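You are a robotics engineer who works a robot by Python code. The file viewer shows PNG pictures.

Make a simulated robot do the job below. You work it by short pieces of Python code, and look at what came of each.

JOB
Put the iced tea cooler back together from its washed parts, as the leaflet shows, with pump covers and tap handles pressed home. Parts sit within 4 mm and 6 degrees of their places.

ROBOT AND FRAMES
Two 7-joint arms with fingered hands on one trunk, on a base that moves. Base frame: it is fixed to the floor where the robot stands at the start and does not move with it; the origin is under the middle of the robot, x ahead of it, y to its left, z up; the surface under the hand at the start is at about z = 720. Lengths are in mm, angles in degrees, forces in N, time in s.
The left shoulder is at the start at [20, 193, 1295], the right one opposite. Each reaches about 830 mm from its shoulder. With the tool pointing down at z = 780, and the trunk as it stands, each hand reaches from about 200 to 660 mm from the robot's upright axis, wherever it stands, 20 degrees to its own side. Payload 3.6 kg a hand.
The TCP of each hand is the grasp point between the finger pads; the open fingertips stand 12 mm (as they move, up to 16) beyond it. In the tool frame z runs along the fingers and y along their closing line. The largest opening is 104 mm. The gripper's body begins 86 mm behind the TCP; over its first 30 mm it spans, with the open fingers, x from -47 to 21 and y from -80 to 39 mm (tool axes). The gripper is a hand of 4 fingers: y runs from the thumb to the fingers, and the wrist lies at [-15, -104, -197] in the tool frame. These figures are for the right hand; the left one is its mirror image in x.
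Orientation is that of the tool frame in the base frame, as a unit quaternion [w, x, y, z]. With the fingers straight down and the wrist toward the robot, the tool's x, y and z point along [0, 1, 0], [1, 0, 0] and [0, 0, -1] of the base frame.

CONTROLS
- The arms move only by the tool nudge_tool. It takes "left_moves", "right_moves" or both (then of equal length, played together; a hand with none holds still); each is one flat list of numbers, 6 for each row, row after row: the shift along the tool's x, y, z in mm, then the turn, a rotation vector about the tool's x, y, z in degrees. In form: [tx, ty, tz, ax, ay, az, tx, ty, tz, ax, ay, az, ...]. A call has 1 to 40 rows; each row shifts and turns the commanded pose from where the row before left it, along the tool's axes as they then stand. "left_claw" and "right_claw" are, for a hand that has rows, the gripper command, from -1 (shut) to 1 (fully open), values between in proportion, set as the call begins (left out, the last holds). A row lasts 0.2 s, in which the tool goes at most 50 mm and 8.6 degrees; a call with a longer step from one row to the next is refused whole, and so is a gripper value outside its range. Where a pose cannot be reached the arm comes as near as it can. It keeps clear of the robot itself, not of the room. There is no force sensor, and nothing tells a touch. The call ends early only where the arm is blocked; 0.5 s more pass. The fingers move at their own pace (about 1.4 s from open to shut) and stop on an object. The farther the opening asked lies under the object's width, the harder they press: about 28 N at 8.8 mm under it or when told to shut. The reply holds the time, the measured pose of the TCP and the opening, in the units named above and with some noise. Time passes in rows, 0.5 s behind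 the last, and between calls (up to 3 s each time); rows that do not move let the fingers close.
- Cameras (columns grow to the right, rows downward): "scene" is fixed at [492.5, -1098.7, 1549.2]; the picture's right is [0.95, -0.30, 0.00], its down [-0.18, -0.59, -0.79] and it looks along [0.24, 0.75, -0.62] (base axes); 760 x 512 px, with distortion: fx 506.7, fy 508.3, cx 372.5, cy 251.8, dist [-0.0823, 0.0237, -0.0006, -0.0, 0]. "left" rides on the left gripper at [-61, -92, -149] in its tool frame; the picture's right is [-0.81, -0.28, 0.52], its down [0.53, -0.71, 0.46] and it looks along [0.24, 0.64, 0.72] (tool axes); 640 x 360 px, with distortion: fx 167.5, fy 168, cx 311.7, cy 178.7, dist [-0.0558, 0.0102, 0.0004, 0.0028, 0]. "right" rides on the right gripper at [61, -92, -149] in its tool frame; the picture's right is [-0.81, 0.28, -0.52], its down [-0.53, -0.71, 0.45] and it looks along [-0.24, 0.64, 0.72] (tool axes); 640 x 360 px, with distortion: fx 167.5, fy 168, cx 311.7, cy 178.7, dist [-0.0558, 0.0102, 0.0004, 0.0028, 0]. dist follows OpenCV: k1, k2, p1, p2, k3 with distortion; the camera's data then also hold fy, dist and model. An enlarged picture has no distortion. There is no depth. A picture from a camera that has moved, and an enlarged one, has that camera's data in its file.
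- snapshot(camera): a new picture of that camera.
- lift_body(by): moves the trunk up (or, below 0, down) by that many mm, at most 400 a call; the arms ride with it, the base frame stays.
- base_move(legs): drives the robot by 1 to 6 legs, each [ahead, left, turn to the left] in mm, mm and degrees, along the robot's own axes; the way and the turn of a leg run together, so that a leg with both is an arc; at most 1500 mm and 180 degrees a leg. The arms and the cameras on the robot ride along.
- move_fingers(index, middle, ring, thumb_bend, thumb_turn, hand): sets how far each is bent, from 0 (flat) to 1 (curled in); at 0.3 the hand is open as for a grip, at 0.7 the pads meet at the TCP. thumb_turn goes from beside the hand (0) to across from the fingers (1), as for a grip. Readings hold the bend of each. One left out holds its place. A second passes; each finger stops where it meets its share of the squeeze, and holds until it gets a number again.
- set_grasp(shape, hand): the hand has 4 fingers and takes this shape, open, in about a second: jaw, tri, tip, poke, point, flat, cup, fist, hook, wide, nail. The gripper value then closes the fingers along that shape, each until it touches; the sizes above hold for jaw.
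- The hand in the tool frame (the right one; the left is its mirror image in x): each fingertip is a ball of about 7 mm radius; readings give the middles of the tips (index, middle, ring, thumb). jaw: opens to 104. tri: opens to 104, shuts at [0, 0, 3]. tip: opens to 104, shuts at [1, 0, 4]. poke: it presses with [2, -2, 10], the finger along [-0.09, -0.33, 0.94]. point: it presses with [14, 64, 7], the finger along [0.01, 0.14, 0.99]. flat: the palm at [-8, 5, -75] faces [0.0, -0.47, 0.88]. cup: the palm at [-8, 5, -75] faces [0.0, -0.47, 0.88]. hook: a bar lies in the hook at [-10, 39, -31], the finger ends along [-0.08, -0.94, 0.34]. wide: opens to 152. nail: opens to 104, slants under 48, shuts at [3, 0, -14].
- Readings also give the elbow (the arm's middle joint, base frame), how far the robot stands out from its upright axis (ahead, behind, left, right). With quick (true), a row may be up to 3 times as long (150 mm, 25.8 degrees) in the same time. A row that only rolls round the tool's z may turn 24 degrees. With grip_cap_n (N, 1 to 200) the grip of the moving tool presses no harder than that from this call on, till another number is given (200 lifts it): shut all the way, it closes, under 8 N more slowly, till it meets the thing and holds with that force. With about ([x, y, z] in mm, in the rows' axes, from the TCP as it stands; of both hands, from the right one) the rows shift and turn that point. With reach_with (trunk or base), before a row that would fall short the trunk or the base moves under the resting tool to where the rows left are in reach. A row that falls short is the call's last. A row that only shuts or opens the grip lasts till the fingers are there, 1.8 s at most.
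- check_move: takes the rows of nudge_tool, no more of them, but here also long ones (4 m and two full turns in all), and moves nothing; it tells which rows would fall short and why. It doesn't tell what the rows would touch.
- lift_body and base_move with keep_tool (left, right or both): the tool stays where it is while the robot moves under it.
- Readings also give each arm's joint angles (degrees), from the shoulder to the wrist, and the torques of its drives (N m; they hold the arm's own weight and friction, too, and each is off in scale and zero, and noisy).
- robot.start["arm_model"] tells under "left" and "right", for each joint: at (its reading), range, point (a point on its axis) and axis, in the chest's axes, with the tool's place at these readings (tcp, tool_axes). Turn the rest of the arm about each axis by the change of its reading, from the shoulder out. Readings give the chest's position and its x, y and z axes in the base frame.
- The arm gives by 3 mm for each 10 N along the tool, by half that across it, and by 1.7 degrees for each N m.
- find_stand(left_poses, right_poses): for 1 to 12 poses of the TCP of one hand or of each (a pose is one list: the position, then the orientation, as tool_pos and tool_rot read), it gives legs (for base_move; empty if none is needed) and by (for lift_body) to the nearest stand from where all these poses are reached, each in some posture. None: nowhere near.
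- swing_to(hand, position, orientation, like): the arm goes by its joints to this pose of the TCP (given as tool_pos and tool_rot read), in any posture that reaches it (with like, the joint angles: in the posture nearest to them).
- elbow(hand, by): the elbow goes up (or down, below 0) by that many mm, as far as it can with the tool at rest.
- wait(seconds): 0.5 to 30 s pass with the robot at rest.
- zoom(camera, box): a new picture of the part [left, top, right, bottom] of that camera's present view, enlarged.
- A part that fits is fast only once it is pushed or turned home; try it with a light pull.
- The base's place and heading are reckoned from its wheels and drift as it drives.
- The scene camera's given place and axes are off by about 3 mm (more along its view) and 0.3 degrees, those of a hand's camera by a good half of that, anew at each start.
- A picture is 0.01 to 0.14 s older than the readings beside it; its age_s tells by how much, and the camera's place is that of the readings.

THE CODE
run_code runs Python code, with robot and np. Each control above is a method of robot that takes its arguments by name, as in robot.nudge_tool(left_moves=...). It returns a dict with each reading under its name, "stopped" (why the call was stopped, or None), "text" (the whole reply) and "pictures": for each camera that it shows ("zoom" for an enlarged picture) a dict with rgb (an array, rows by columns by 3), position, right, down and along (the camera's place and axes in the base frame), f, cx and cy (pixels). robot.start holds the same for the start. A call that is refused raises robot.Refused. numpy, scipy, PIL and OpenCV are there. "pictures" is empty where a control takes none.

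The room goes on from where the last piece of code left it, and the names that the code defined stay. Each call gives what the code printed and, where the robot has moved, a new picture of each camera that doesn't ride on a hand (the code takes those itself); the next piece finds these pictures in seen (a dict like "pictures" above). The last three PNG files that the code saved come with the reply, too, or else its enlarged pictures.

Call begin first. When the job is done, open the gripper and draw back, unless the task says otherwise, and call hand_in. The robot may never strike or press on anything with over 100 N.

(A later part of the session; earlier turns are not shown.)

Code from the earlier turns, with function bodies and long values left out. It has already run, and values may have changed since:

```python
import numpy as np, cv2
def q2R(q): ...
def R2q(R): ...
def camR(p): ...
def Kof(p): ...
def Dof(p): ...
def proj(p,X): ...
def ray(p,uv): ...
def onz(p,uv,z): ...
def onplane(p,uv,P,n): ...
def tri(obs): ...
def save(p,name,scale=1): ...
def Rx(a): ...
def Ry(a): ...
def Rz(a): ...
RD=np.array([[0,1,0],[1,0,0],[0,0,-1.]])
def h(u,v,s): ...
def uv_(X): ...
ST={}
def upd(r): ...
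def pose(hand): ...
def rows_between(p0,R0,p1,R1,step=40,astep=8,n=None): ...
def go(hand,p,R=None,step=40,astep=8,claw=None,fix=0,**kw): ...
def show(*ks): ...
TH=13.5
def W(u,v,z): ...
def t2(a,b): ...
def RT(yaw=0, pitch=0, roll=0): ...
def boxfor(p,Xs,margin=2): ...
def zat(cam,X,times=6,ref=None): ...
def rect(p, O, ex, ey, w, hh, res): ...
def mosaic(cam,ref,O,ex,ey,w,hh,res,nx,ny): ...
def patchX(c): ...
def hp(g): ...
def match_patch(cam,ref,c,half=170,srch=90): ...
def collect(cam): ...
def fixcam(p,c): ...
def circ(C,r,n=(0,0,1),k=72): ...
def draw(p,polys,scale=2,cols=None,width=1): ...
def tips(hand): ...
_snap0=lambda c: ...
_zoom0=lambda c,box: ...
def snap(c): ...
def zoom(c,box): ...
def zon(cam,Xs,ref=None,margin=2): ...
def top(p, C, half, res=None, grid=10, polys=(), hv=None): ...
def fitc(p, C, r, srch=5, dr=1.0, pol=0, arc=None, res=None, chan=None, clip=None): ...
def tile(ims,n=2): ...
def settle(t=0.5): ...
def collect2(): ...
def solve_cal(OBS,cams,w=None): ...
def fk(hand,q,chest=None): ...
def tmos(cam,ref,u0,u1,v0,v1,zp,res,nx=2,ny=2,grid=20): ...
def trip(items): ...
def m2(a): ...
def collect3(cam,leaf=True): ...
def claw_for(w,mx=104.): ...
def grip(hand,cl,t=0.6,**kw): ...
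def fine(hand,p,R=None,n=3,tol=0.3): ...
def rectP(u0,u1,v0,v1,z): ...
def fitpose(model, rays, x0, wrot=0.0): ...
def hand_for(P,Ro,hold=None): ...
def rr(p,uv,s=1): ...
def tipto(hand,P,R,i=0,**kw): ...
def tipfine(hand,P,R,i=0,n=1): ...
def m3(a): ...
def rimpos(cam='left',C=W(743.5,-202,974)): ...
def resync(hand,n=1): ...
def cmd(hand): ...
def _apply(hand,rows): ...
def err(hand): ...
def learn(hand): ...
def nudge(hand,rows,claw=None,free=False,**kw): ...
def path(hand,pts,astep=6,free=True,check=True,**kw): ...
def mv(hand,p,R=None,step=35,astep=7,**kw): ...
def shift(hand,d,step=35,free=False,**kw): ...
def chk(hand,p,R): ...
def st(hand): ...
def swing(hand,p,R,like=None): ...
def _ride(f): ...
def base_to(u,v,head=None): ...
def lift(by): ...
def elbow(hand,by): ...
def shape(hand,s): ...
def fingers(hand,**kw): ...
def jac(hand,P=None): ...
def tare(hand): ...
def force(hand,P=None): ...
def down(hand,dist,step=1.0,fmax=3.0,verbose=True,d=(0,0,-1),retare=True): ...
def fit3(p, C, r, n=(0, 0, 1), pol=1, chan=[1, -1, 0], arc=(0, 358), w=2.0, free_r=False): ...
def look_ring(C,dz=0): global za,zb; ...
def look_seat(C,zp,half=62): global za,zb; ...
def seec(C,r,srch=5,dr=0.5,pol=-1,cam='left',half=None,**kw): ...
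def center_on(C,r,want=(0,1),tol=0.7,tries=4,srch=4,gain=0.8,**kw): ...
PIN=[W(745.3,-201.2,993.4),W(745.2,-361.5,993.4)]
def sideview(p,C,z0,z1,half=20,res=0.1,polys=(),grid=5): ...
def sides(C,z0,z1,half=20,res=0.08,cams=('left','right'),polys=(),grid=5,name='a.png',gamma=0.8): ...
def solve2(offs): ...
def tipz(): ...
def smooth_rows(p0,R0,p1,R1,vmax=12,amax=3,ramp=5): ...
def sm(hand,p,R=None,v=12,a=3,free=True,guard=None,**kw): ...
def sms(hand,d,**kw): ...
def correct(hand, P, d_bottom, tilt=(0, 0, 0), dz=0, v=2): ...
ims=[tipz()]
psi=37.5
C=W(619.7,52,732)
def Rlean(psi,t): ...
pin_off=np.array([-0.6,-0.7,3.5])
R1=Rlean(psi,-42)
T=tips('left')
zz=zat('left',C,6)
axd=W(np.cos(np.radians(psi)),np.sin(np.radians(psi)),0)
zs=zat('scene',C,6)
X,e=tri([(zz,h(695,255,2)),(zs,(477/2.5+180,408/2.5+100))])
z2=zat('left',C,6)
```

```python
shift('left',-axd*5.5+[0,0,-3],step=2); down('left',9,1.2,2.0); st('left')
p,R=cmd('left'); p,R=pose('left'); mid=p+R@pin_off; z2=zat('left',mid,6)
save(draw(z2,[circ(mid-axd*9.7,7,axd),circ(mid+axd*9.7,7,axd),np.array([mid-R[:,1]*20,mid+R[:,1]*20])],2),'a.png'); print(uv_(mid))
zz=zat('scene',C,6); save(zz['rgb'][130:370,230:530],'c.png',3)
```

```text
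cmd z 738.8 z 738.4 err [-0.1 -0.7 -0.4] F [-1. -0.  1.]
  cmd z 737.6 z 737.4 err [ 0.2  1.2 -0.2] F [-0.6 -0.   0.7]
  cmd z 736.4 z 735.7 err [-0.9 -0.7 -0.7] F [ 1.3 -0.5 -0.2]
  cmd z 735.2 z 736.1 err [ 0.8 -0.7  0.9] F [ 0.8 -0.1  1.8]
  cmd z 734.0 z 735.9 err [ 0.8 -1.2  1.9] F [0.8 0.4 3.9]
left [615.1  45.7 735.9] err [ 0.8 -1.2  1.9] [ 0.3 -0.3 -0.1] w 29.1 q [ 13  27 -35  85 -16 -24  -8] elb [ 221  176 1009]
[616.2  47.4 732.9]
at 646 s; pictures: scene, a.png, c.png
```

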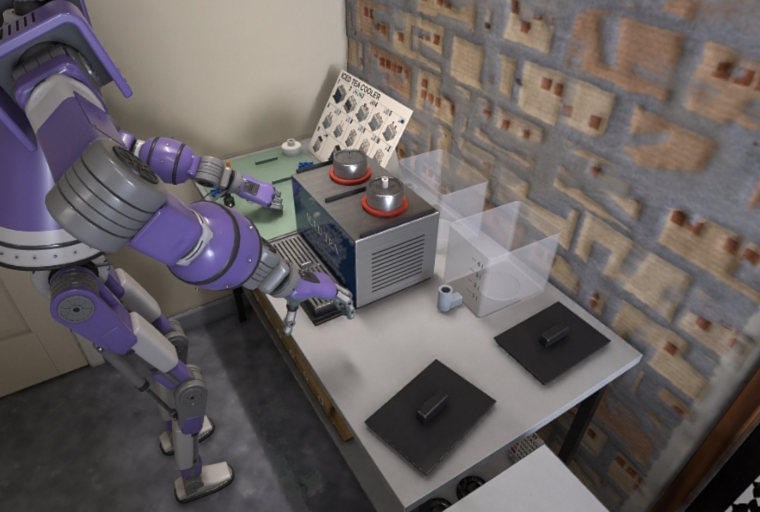

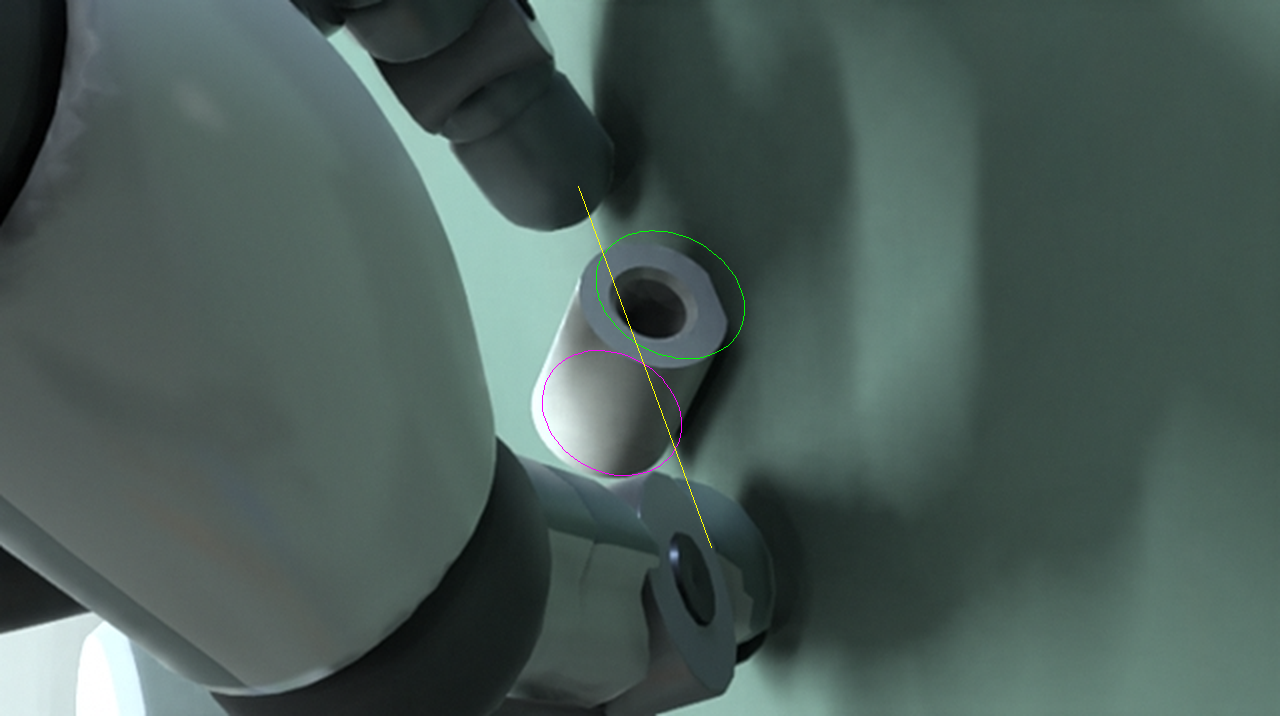

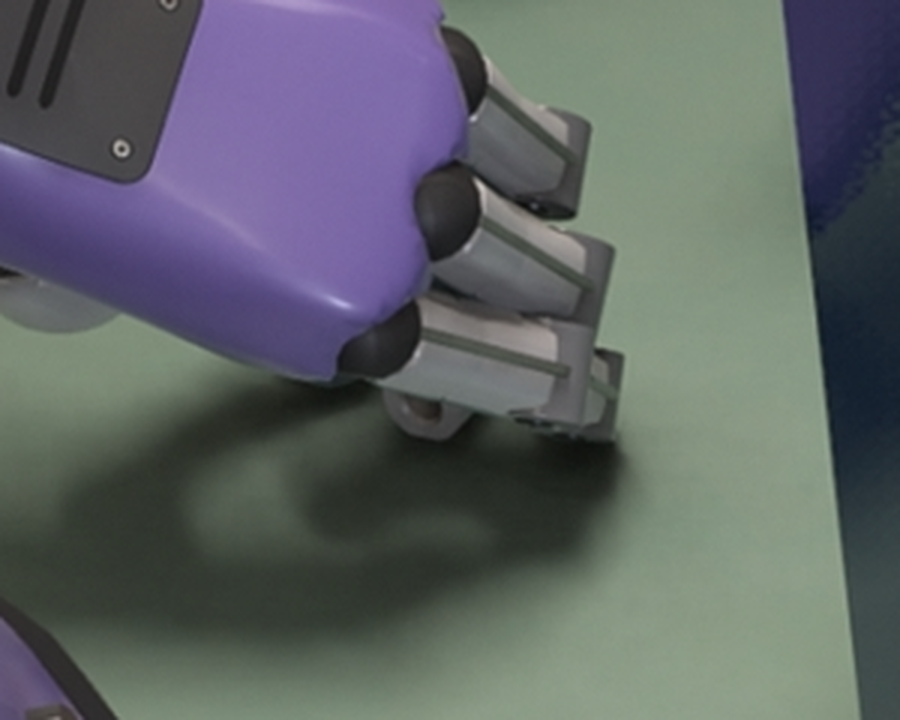

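```python
shift('left',[0,0,1.0]); grip('left',-1,1.3,grip_cap_n=8); ims=[tipz()]
sms('left',[0,0,13],v=4); ims.append(tipz()); print(ST['left_gripper_width'])
R2=Rlean(100,44); Rm=Rlean(68,0)
sm('left',W(632,18,750),Rm,a=2.5,guard=4); ims.append(tipz()); st('left')
sm('left',W(645,-10,750),R2,a=2.5,guard=4); ims.append(tipz()); st('left')
save(tile(ims,4),'b.png',1.25)
mid=pose('left')[0]+R2@pin_off; sides(mid,715,765,cams=('left','scene'))
```

```text
grip 8.7 [[-1.4, 10.6, 3.8], [9.2, -2.7, -54.9], [25.5, -6.8, -64.2], [-0.3, -12.8, 2.8]]
6.5
left [633.   18.9 749.8] err [ 0.9  0.9 -0.2] [0.1 0.  0.1] w 6.1 q [ 25  26 -31  81  27 -44   3] elb [ 279  169 1020]
left [645.6  -9.4 750.4] err [0.5 0.6 0.4] [ 0.1 -0.3 -0.1] w 5.5 q [ 20  21 -20  67  73 -25  -2] elb [ 255  151 1006]
at 662 s; pictures: scene, b.png, a.png
```

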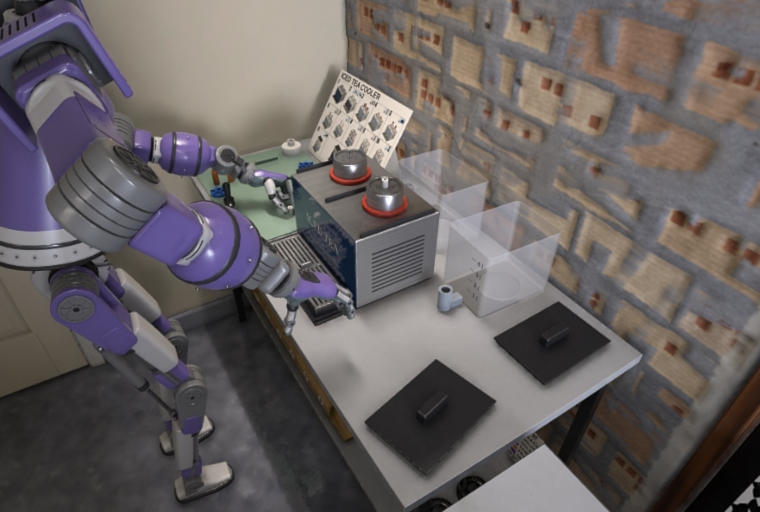

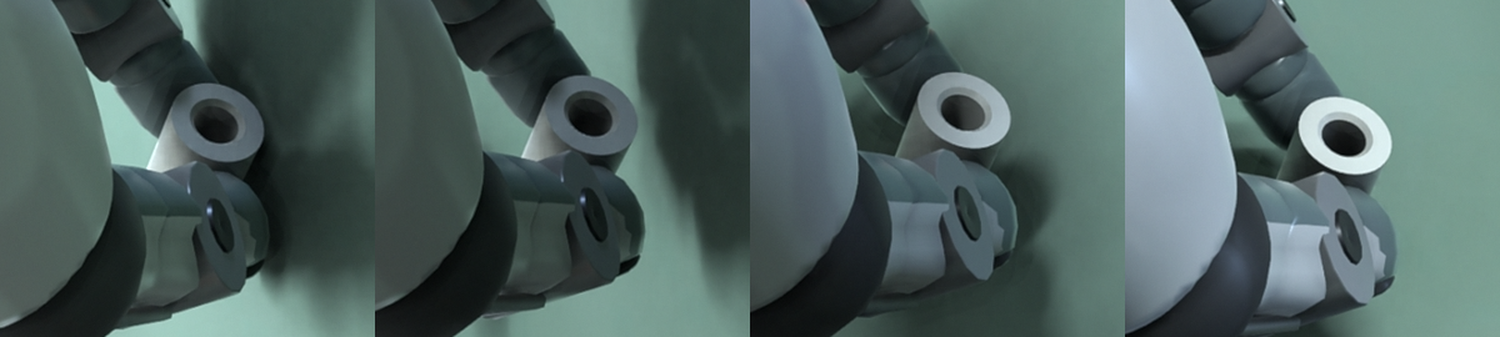

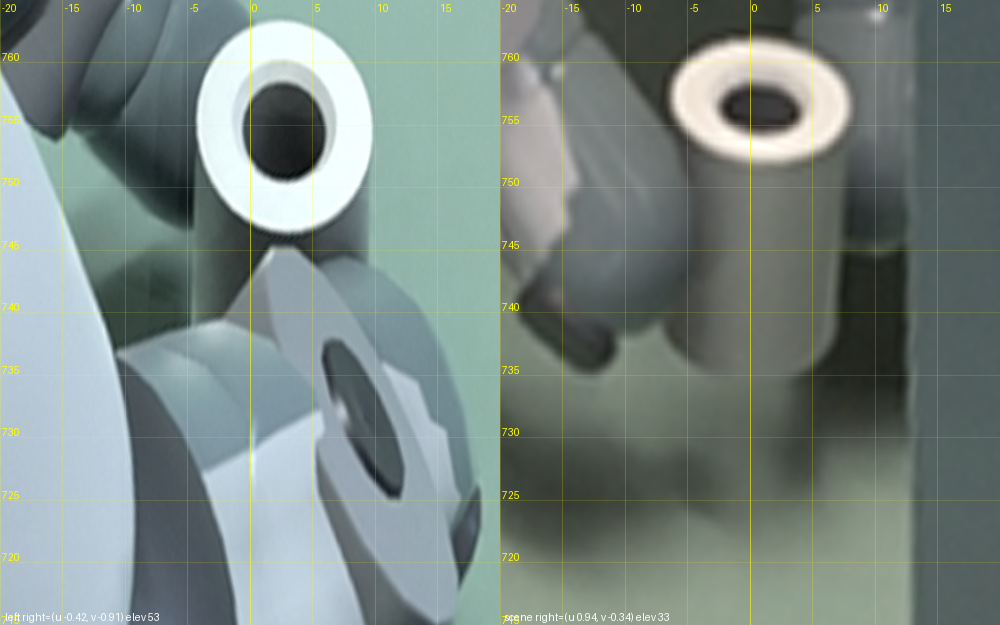

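```python
sms('left',[0,0,-8],v=3,free=False); down('left',8,1.3,1.5)
grip('left',claw_for(34),0.6); sms('left',[0,0,110],v=15)
Rk=RT(-35); mv('left',W(640,0,850),Rk); shape('left','tri'); 
S=W(645,-14,745.1); mv('left',S+[0,0,40],Rk,claw=claw_for(30)); c,im=seec(S,6.95,8); save(im,'a.png')
```

```text
cmd z 740.7 z 742.4 err [ 2.3 -0.9  1.7] F [ 0.5 -0.1 -0.2]
  cmd z 739.4 z 738.2 err [ 1.4 -0.9 -1.2] F [ 0.5 -0.3 -0.9]
  cmd z 738.1 z 738.5 err [ 2.  -0.2  0.4] F [ 0.4 -0.1 -0.6]
  cmd z 736.8 z 738.0 err [ 2.2 -0.1  1.2] F [ 0.6 -0.1  0.6]
  cmd z 735.5 z 735.7 err [ 1.3 -0.5  0.2] F [-0.3  0.1  4.2]
grip 30.6 [[-0.9, 22.9, 3.9], [9.2, -3.9, -50.0], [25.2, -6.6, -55.8], [-2.2, -22.7, 3.0]]
seen [647.3 -17.1 745.1] 6.99 0.93 in tool [-1.9  2.7 39.2]
at 677 s; pictures: scene, a.png
```

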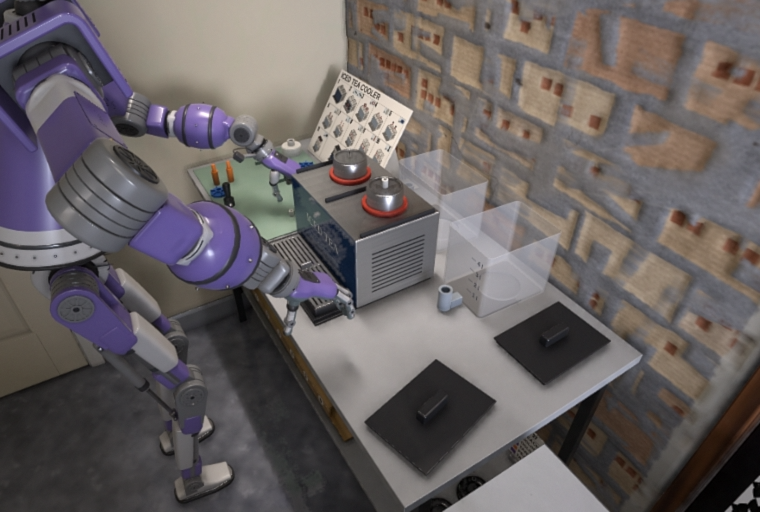

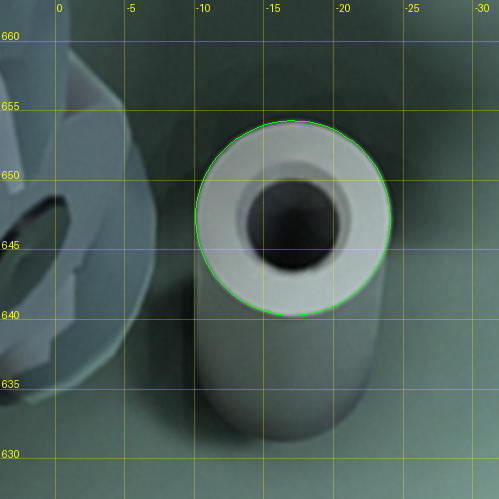

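```python
mv('left',c+[0,0,10],Rk,step=8); mv('left',c+[0,0,-6],Rk,step=4)
c,im=center_on(c,6.95,want=(0,0.3)); st('left')
grip('left',-1,1.5,grip_cap_n=10); ims=[tipz()]
sms('left',[0,0,18]); settle(1); ims.append(tipz()); print(ST['left_gripper_width'],ST['left_fingertips']); save(tile(ims),'b.png',1.3)
assert ST['left_gripper_width']>5
sm('left',W(660,0,1040),guard=3,v=15); sm('left',PIN[0]+[0,0,47],guard=3,v=15); sm('left',PIN[0]+[0,0,24],v=5); st('left'); print(ST['left_fingertips'])
sides(PIN[0],965,1035,cams=('left','scene'))
```

```text
seen [646.  -15.4 745.1] 6.9 0.69 in tool [ 2.2 -1.2 -5.4]
seen [648.4 -14.6 745.1] 7.03 0.71 in tool [ 2.8 -0.6 -6.3]
seen [646.7 -16.  745.1] 6.91 0.77 in tool [-3.  -0.4 -6.9]
seen [647.9 -16.1 745.1] 6.93 0.74 in tool [-0.7  1.9 -6. ]
seen [648.8 -16.7 745.1] 6.99 0.72 in tool [-0.1  0.8 -6.5]
left [648.2 -16.2 738.6] err [ 1.5 -0.5 -0.5] [-0.1 -0.3  0.1] w 30.8 q [ 34  25 -42  71  42 -38 -13] elb [ 319  163 1034]
grip 6.9 [[-9.1, 9.4, 4.2], [9.6, 8.3, 3.1], [25.3, -6.0, -64.6], [-0.2, -10.9, 2.3]]
6.9 [[-9.1, 9.4, 4.2], [9.6, 8.3, 3.1], [25.3, -6.0, -64.6], [-0.2, -10.9, 2.3]]
left [ 746.4 -200.6 1017.3] err [ 1.   0.6 -0.1] [-0.  -0.2 -0. ] w 4.4 q [ 67   5 -46  73  35 -74  10] elb [ 457   55 1135]
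[[-8.3, 10.6, 4.3], [9.7, 7.2, 4.2], [24.5, -3.5, -64.7], [-0.3, -10.8, 2.9]]
at 700 s; pictures: scene, b.png, a.png
```

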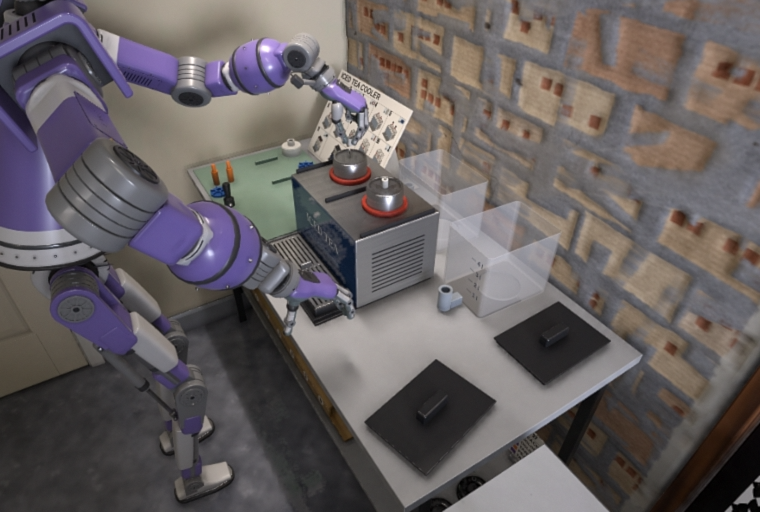

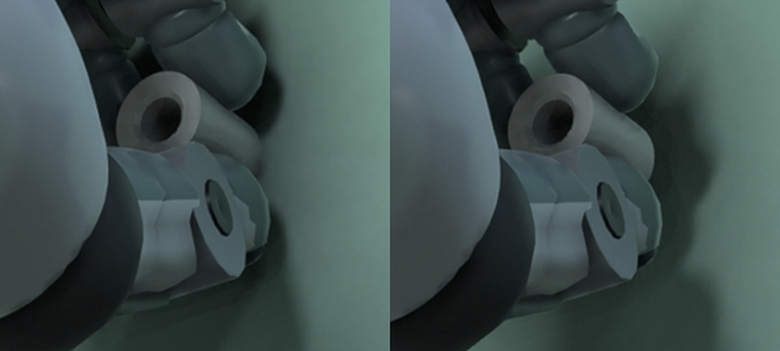

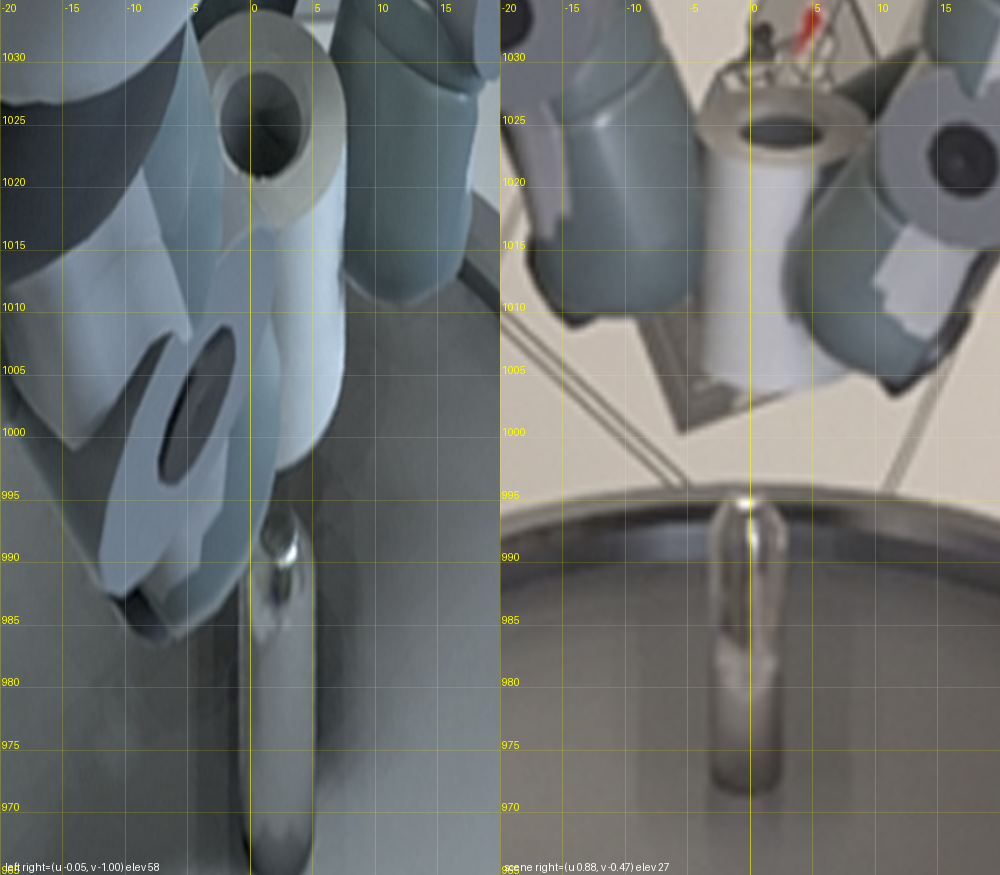

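```python
d=solve2({'left':-1.6,'scene':3.1}); print(uv_(d))
correct('left',PIN[0]+d+[0,0,9],d,(0,0),-6)
sides(PIN[0],965,1035,cams=('left','scene')); print(ST['left_gripper_width'])
```

```text
[4.3 1.4 0. ]
4.7
at 702 s; pictures: scene, a.png
```

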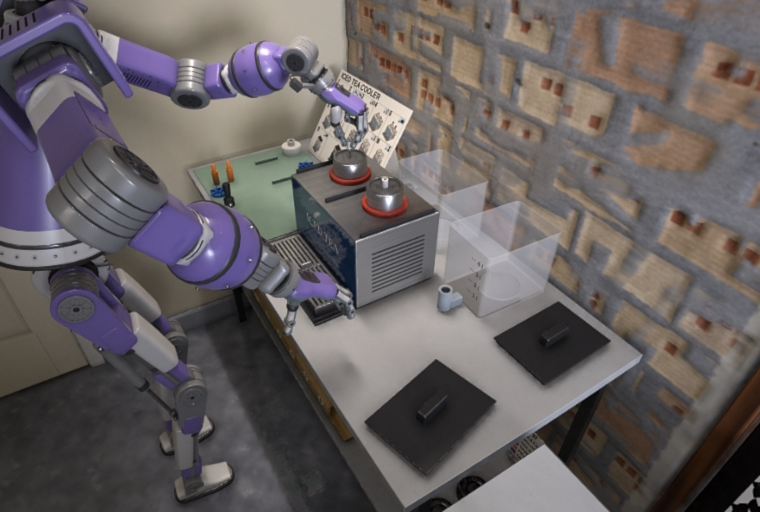

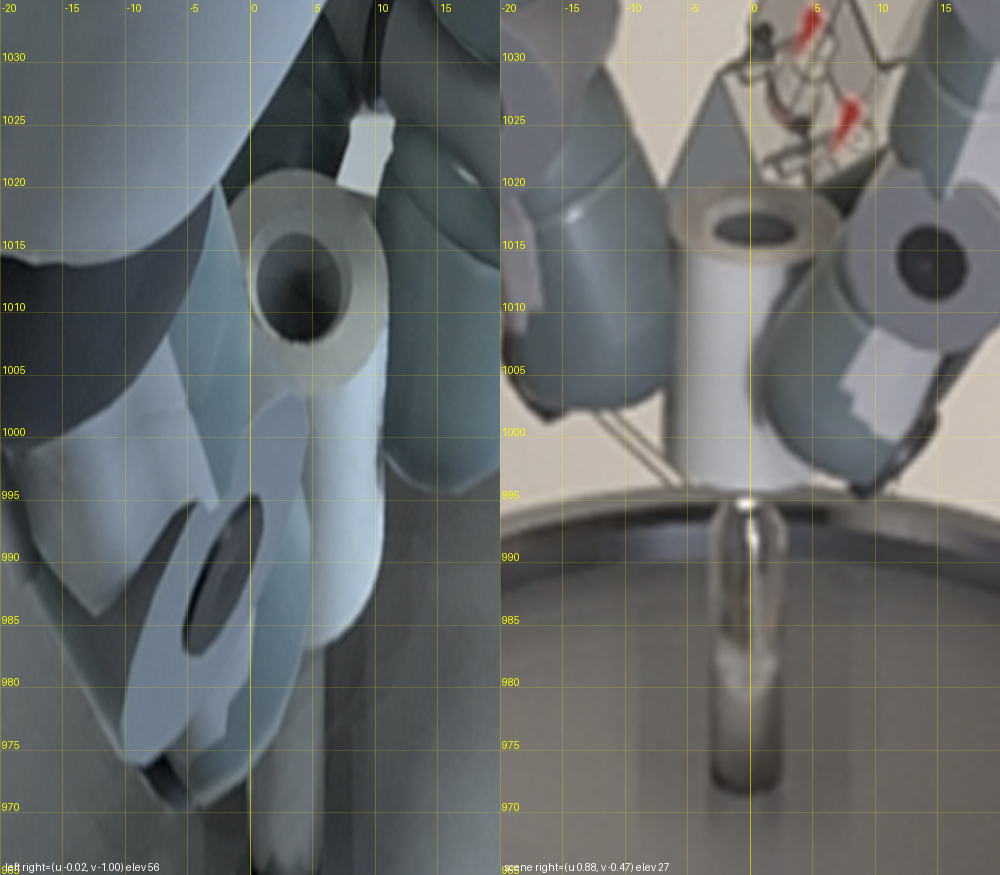

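```python
hit=down('left',24,2,3); print(hit)
if not hit or pose('left')[0][2]<995:
    grip('left',claw_for(30),0.6); shift('left',[0,0,50],step=12)
zz=zat('scene',(PIN[0]+PIN[1])/2,6); save(zz,'c.png',1.5)
```

```text
cmd z 1009.4 z 1008.7 err [ 1.5 -0.9 -0.7] F [-0.8  0.7  0.5]
  cmd z 1007.4 z 1007.8 err [1.  0.9 0.4] F [-0.9  0.7  0.7]
  cmd z 1005.4 z 1005.5 err [0.6 0.1 0.1] F [-0.4  0.7  0.2]
  cmd z 1003.4 z 1002.8 err [ 0.6  1.8 -0.6] F [-0.8  0.6  0.6]
  cmd z 1001.4 z 1002.1 err [ 1.1 -0.2  0.7] F [1.1 1.2 0.6]
  cmd z 999.4 z 1000.0 err [0.2 0.1 0.6] F [1.5 1.4 1.1]
  cmd z 997.4 z 998.0 err [0.5 1.  0.6] F [0.8 1.4 0.9]
  cmd z 995.4 z 994.7 err [ 0.9  0.9 -0.7] F [0.8 1.7 0.7]
  cmd z 993.4 z 993.0 err [ 0.4 -0.4 -0.4] F [0.6 2.4 1.6]
  cmd z 991.4 z 991.4 err [ 1.2 -1.1  0. ] F [-0.1  1.9 -0.2]
  cmd z 989.4 z 989.1 err [ 1.4 -1.3 -0.3] F [0.4 2.5 1.2]
  cmd z 987.4 z 986.7 err [ 1.4 -0.6 -0.7] F [-0.   1.4  0.8]
False
grip 29.5 [[-8.6, 22.1, 4.5], [9.3, 22.0, 3.8], [24.2, -6.2, -54.7], [0.3, -22.8, 2.3]]
at 714 s; pictures: scene, c.png
```

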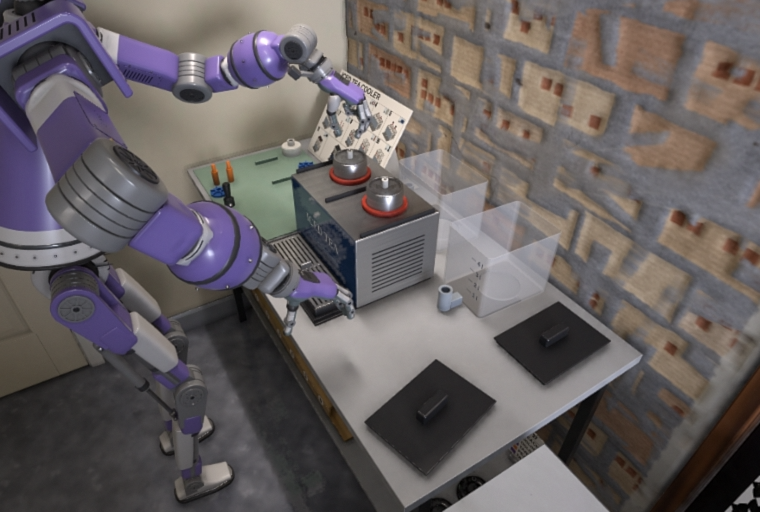

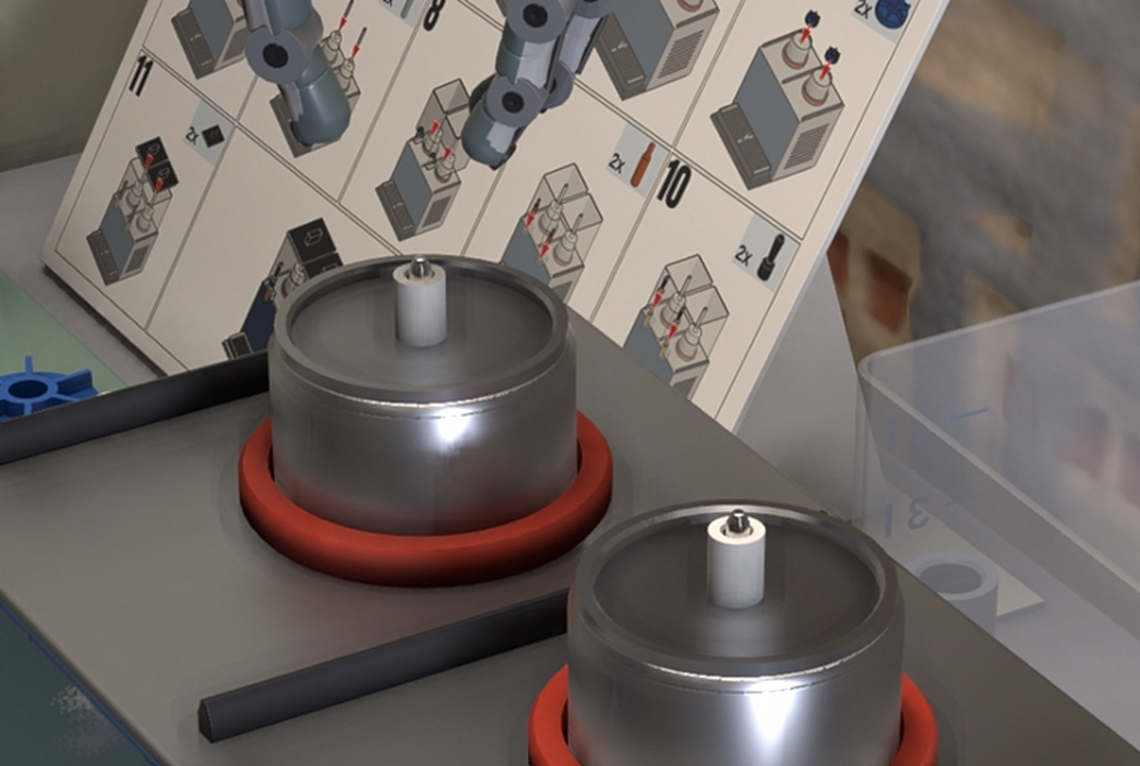

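```python
mv('left',W(640,50,1020),RT(-20)); mv('left',W(530,220,850),RT(0),claw=claw_for(70)); st('left')
I=W(506,219,737.5); zz=zat('left',I,6); a=top(zz,I,35,0.1,5)
zs=zat('scene',I,6); b,rg=sideview(zs,I,715,755,35,0.1)
mv('left',W(560,130,850),RT(20)); zz2=zat('left',I,6); c_,rg=sideview(zz2,I,700,770,35,0.1); print(uv_(zz['position']),uv_(zz2['position']))
save(tile([a,top(zz2,I,35,0.1,5),b,c_]),'a.png')
```

```text
left [530.4 217.2 848.8] err [ 0.3 -2.6 -1.1] [-0.1  0.1 -0. ] w 69.8 q [ -8  59  -7 111  32 -43  32] elb [ 163  319 1133]
[439.  159.2 999.8] [495.2  40.3 997.9]
at 719 s; pictures: scene, a.png
```

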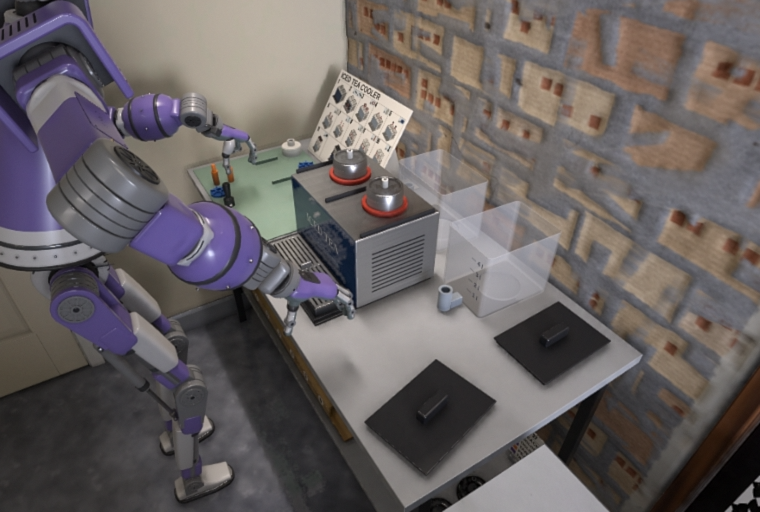

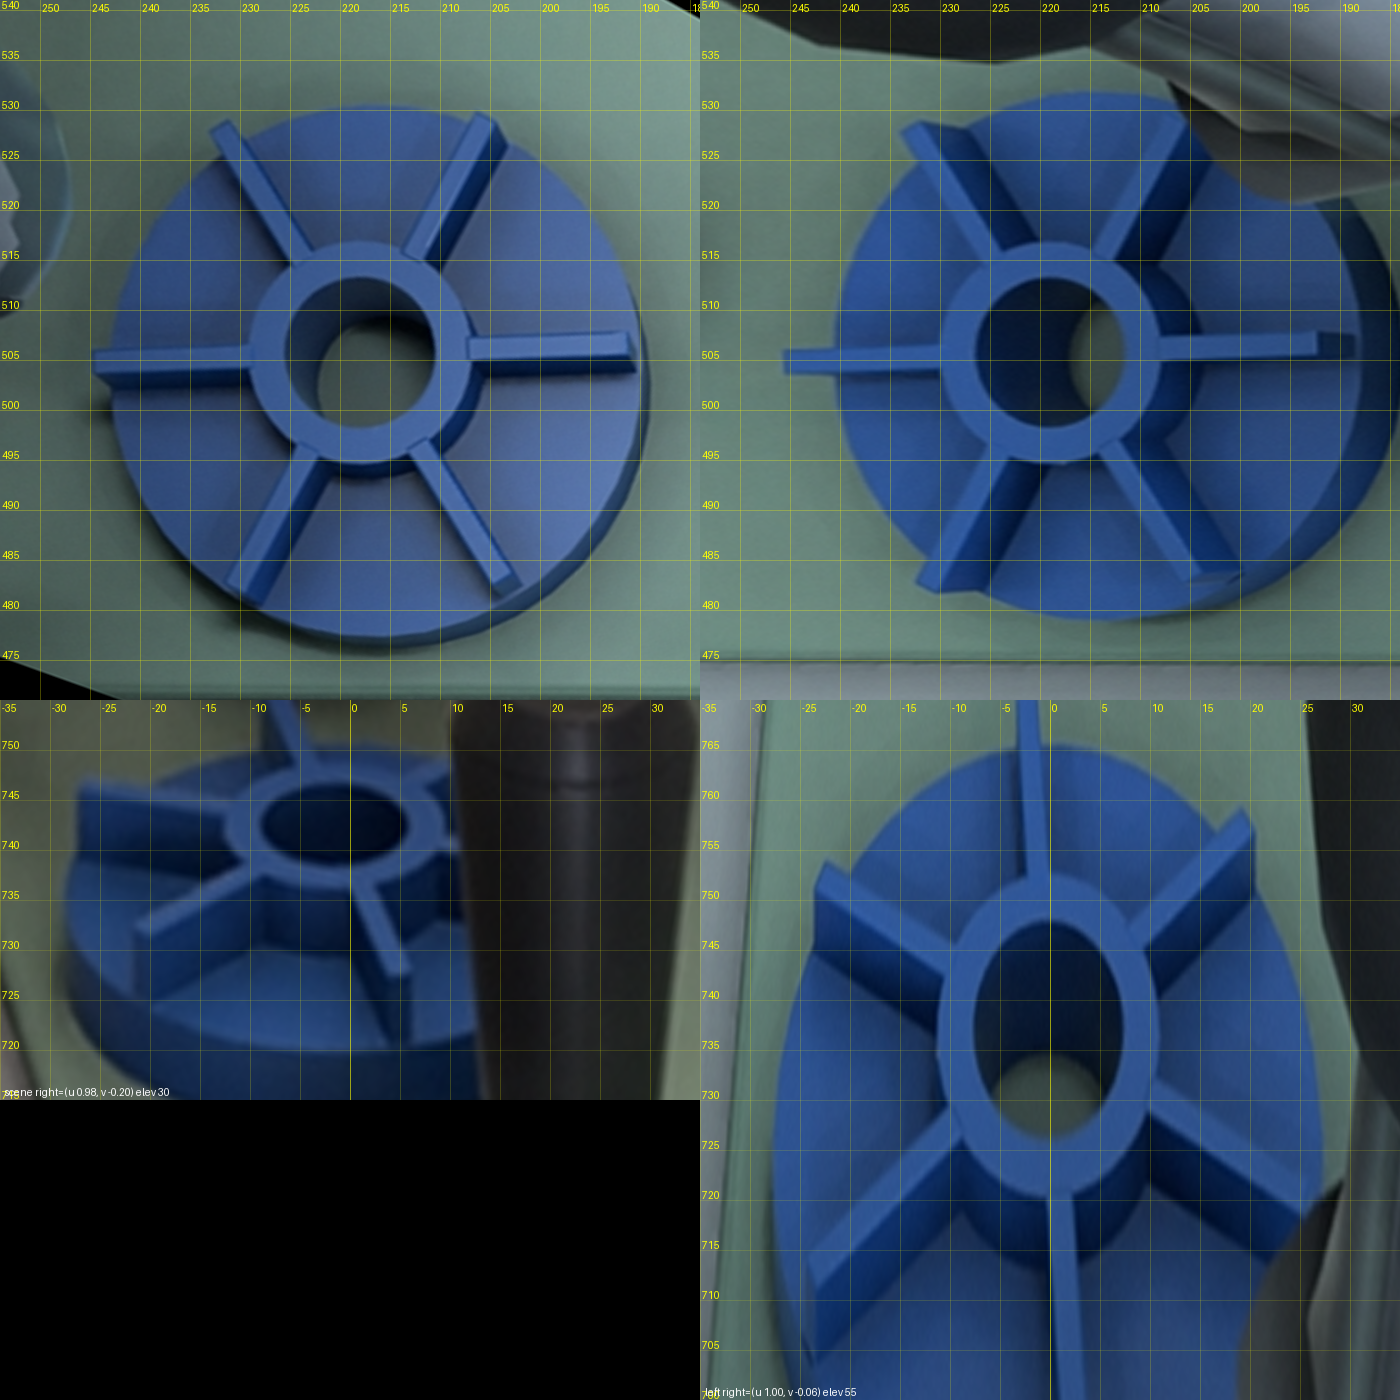

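```python
I=W(505.7,217.6,740); Rk=RT(-55)
mv('left',I+[0,0,110],RT(-20),claw=claw_for(66)); mv('left',I+[0,0,85],Rk); mv('left',I+[0,0,25],Rk,step=12); st('left')
c,im=seec(I,7.5,5,0.3,pol=1,half=32,chan=[0,0,1])
mv('left',c+[0,0,1],Rk,step=5); c,im=center_on(c,7.5,want=(0,0),tol=1.0,tries=2,pol=1,half=32,chan=[0,0,1])
down('left',8,1.3,2.5); st('left'); save(im,'a.png')
```

```text
left [505.7 216.3 765. ] err [-0.  -1.2  0. ] [-0.   0.1  0. ] w 66.8 q [ 12  59 -29  79 103 -42 -78] elb [ 215  310 1121]
seen [505.9 215.2 740. ] 7.47 0.57 in tool [-0.4  1.1 25. ]
seen [507.4 214.6 740. ] 7.53 0.52 in tool [-0.   0.3  2.2]
  cmd z 739.8 z 739.0 err [ 0.3  0.3 -0.8] F [ 0.7  0.2 -1.4]
  cmd z 738.5 z 738.3 err [-0.5  1.  -0.2] F [ 0.6  0.3 -1.2]
  cmd z 737.2 z 737.1 err [-1.7  0.7 -0.1] F [-0.2  0.3 -0.8]
  cmd z 735.9 z 736.6 err [-1.3  0.1  0.7] F [-0.2  0.8  4.3]
left [504.7 215.2 736.6] err [-1.3  0.1  0.7] [ 0.  -0.   0.2] w 66.4 q [ 13  54 -29  72 103 -43 -83] elb [ 223  293 1101]
at 728 s; pictures: scene, a.png
```

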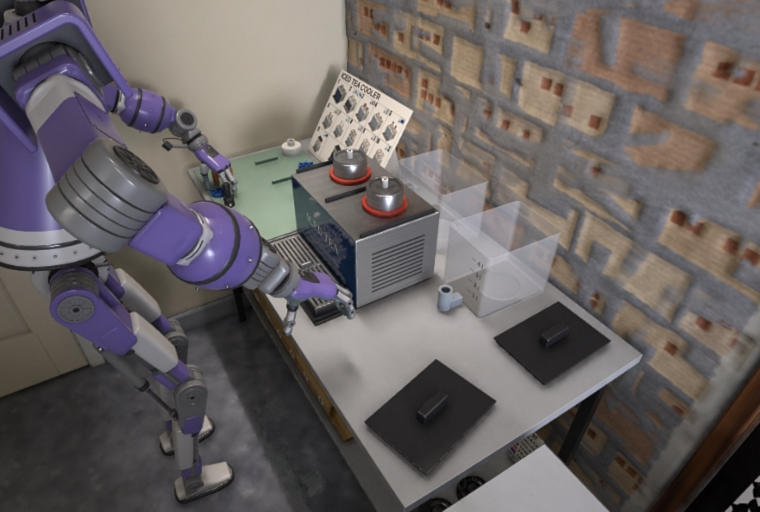

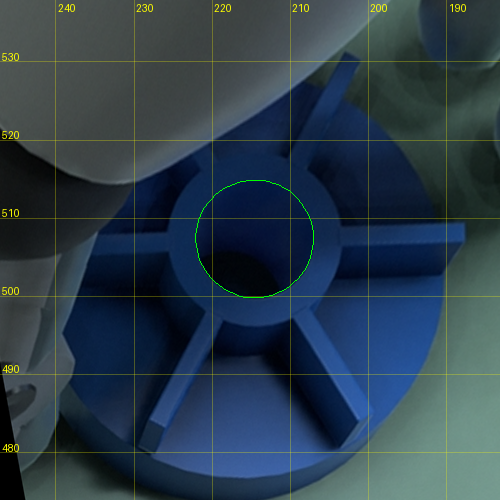

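```python
def hubz(r=7.5,pol=1):
    p,R=pose('left'); C=p+R@np.array([0,0,-3.5]); zz=zat('left',p,6); c,r_,s=fitc(zz,C,r,5,0.4,pol=pol,chan=[0,0,1]); print(ST['left_gripper_width'],'hub in tool',R.T@(c-p),round(r_,2),round(s,2)); return zz['rgb'][:,140:520]
grip('left',-1,1.3,grip_cap_n=10); ims=[hubz()]
sms('left',[0,0,13],v=4); ims.append(hubz())
sm('left',W(600,150,752),guard=35); ims.append(hubz()); sm('left',W(610,100,752),RT(-35),guard=35); ims.append(hubz())
for d in [W(0,0,30),W(0,0,-30),W(0,-35,0),W(0,35,0)]:
    shift('left',d,step=36); ims.append(hubz())
save(tile(ims,4),'a.png')
```

```text
grip 45.8 [[-9.0, 28.2, 3.9], [8.5, 28.1, 4.1], [25.1, -7.2, -59.4], [-0.1, -32.9, 2.6]]
45.8 hub in tool [ 0.2  1.7 -3.5] 7.53 0.51
43.9 hub in tool [-0.1  1.  -3.5] 7.41 0.36
Traceback (most recent call last):
  File "code102", line 6, in <module>
    sm('left',W(600,150,752),guard=35); ims.append(hubz()); sm('left',W(610,100,752),RT(-35),guard=35); ims.append(hubz())
    ~~^^^^^^^^^^^^^^^^^^^^^^^^^^^^^^^^
RuntimeError: grip width 0.0
at 736 s; pictures: scene, 1641_zoom.png, 1645_zoom.png
```

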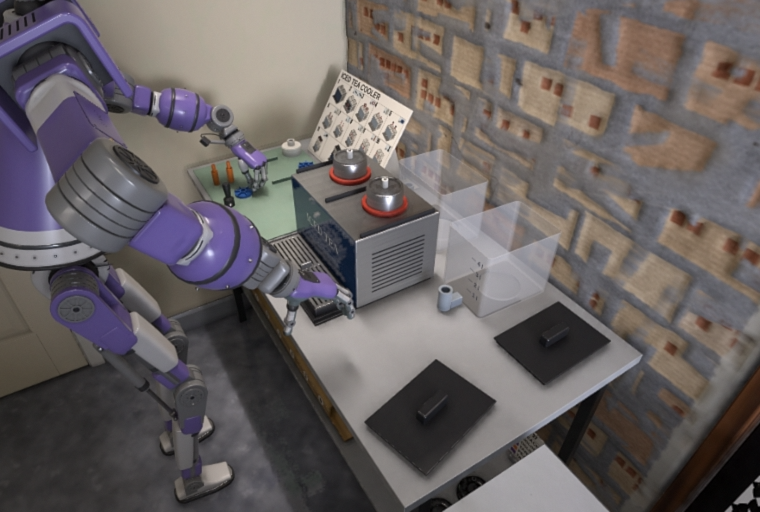

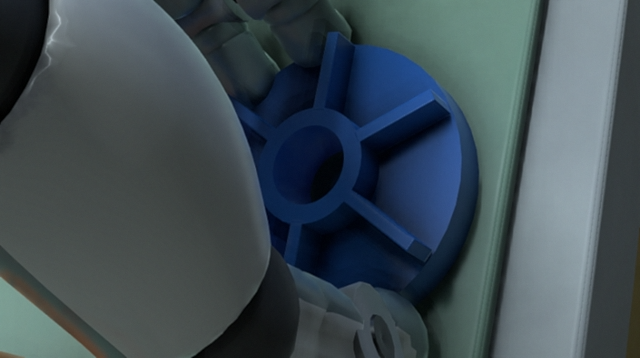

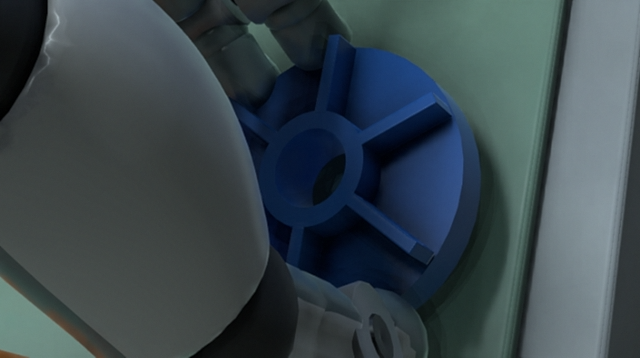

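```python
shift('left',[0,0,60],step=15,claw=claw_for(66)); mv('left',W(590,160,830),RT(-35)); settle()
I=W(565,170,740); zz=zat('left',I,4); save(top(zz,I,60),'a.png')
```

```text
at 738 s; pictures: scene, a.png
```

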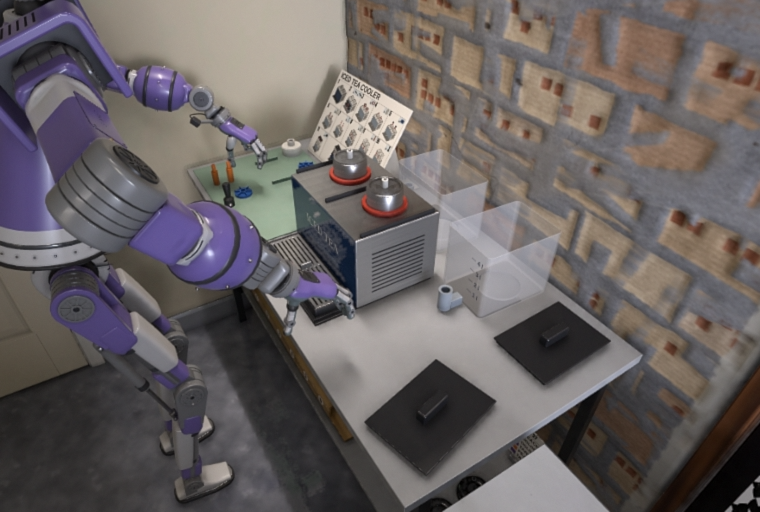

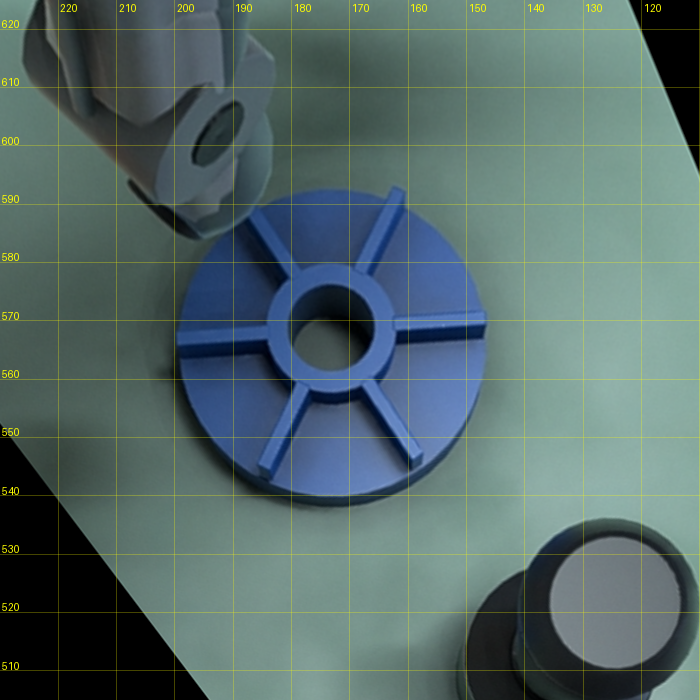

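```python
I=W(568.8,173.2,740); Rk=RT(-27,1.3)
mv('left',I+[0,0,25],Rk,step=15,claw=claw_for(62)); mv('left',I+[0,0,1],Rk,step=5)
c,im=center_on(I,7.5,want=(0,0),tol=1.0,tries=2,pol=1,half=32,chan=[0,0,1])
down('left',10,1.3,8); st('left')
grip('left',-1,1.0,grip_cap_n=14); print(force('left')); ims=[hubz()]
sms('left',[0,0,12],v=4,free=False); ims.append(hubz())
for k in range(4):
    settle(2); ims.append(hubz()); print(ST['left_fingertips'])
save(tile(ims,3),'a.png')
```

```text
seen [568.9 171.4 740. ] 7.39 0.65 in tool [-1.   0.  -0.7]
  cmd z 739.6 z 739.6 err [0.7 0.  0. ] F [-0.2  0.5  0.3]
  cmd z 738.3 z 738.1 err [-0.8 -0.3 -0.2] F [ 0.7 -0.2  0.2]
  cmd z 737.0 z 737.7 err [-0.9 -0.   0.7] F [-0.5  0.6  0.7]
  cmd z 735.7 z 737.9 err [-0.4 -0.2  2.2] F [-0.8 -0.1  4.7]
  cmd z 734.4 z 736.4 err [-0.1 -0.6  2. ] F [-1.9  0.4  6.6]
  cmd z 733.1 z 737.1 err [ 0.1 -1.   4. ] F [-1.8  0.   9.3]
left [568.9 172.1 737.1] err [ 0.1 -1.   4. ] [0.1 0.3 0. ] w 62.9 q [ 20  51 -39  79  69 -24 -24] elb [ 241  282 1092]
grip 43.1 [[-9.9, 22.8, 4.1], [9.3, 23.1, 4.6], [25.1, -5.8, -65.1], [0.0, -38.5, 2.9]]
[-4.8  0.3  9. ]
43.1 hub in tool [ 0.  -6.2 -3.6] 7.44 0.66
42.6 hub in tool [-0.8 -4.7 -3.6] 7.44 0.67
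40.8 hub in tool [-0.3 -3.9 -3.6] 7.34 0.65
[[-10.0, 23.9, 4.4], [9.4, 24.3, 3.7], [24.8, -3.9, -66.1], [1.2, -37.3, 3.2]]
41.6 hub in tool [-0.9 -4.4 -3.6] 7.35 0.65
[[-8.2, 23.9, 4.2], [8.4, 23.0, 3.8], [24.8, -3.9, -66.1], [-1.1, -36.6, 3.0]]
41.2 hub in tool [-0.3 -4.3 -3.6] 7.33 0.63
[[-8.2, 23.9, 4.2], [8.4, 23.0, 3.8], [24.8, -3.9, -66.1], [-0.3, -37.4, 2.5]]
41.2 hub in tool [-0.3 -4.3 -3.6] 7.33 0.63
[[-8.2, 23.9, 4.2], [8.4, 23.0, 3.8], [24.8, -3.9, -66.1], [-0.3, -37.4, 2.5]]
at 758 s; pictures: scene, a.png
```

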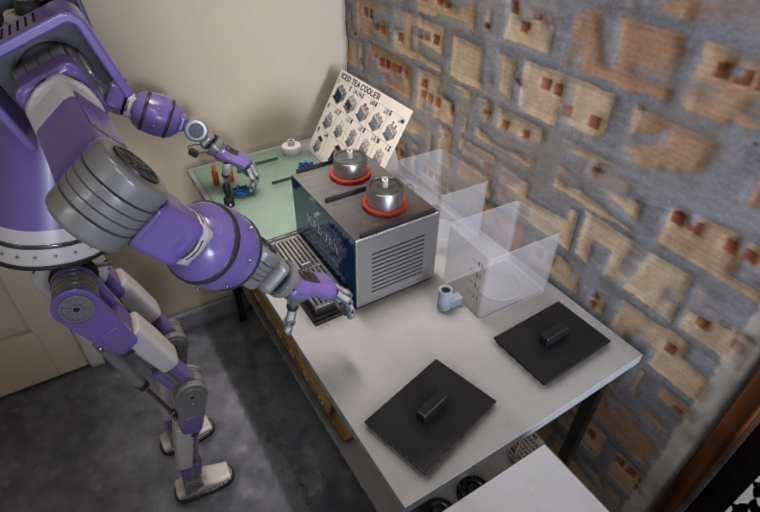

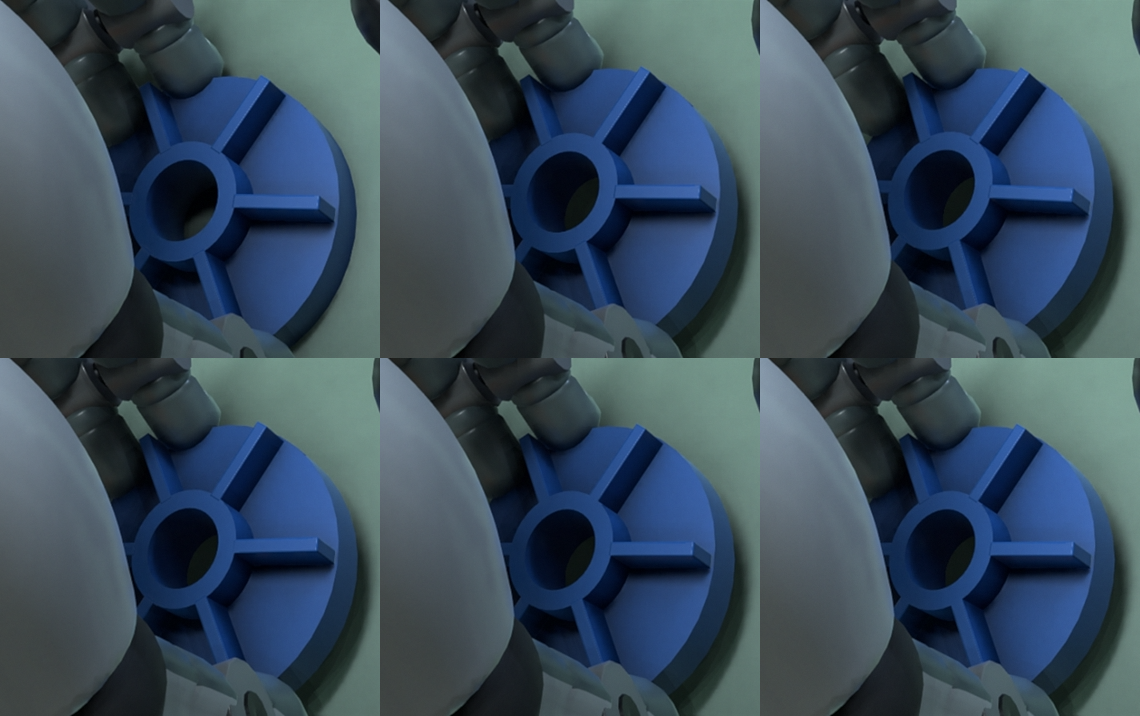

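```python
Rk=RT(-55,1.3); hub=np.array([-0.3,-4.3,0])
sm('left',W(640,180,752)-Rk@hub,Rk,v=8,a=2,guard=30); print(ST['left_gripper_width'])
p,R=pose('left'); zz=zat('left',W(680,183,735),4); save(tile([top(zz,W(690,183,735),45,grid=5),top(zz,p+[0,0,3],45,grid=5)]),'a.png'); print(uv_(p),uv_(zz['position']))
```

```text
41.2
[640.3 177.5 752.2] [540.2 220.4 903. ]
at 762 s; pictures: scene, a.png
```

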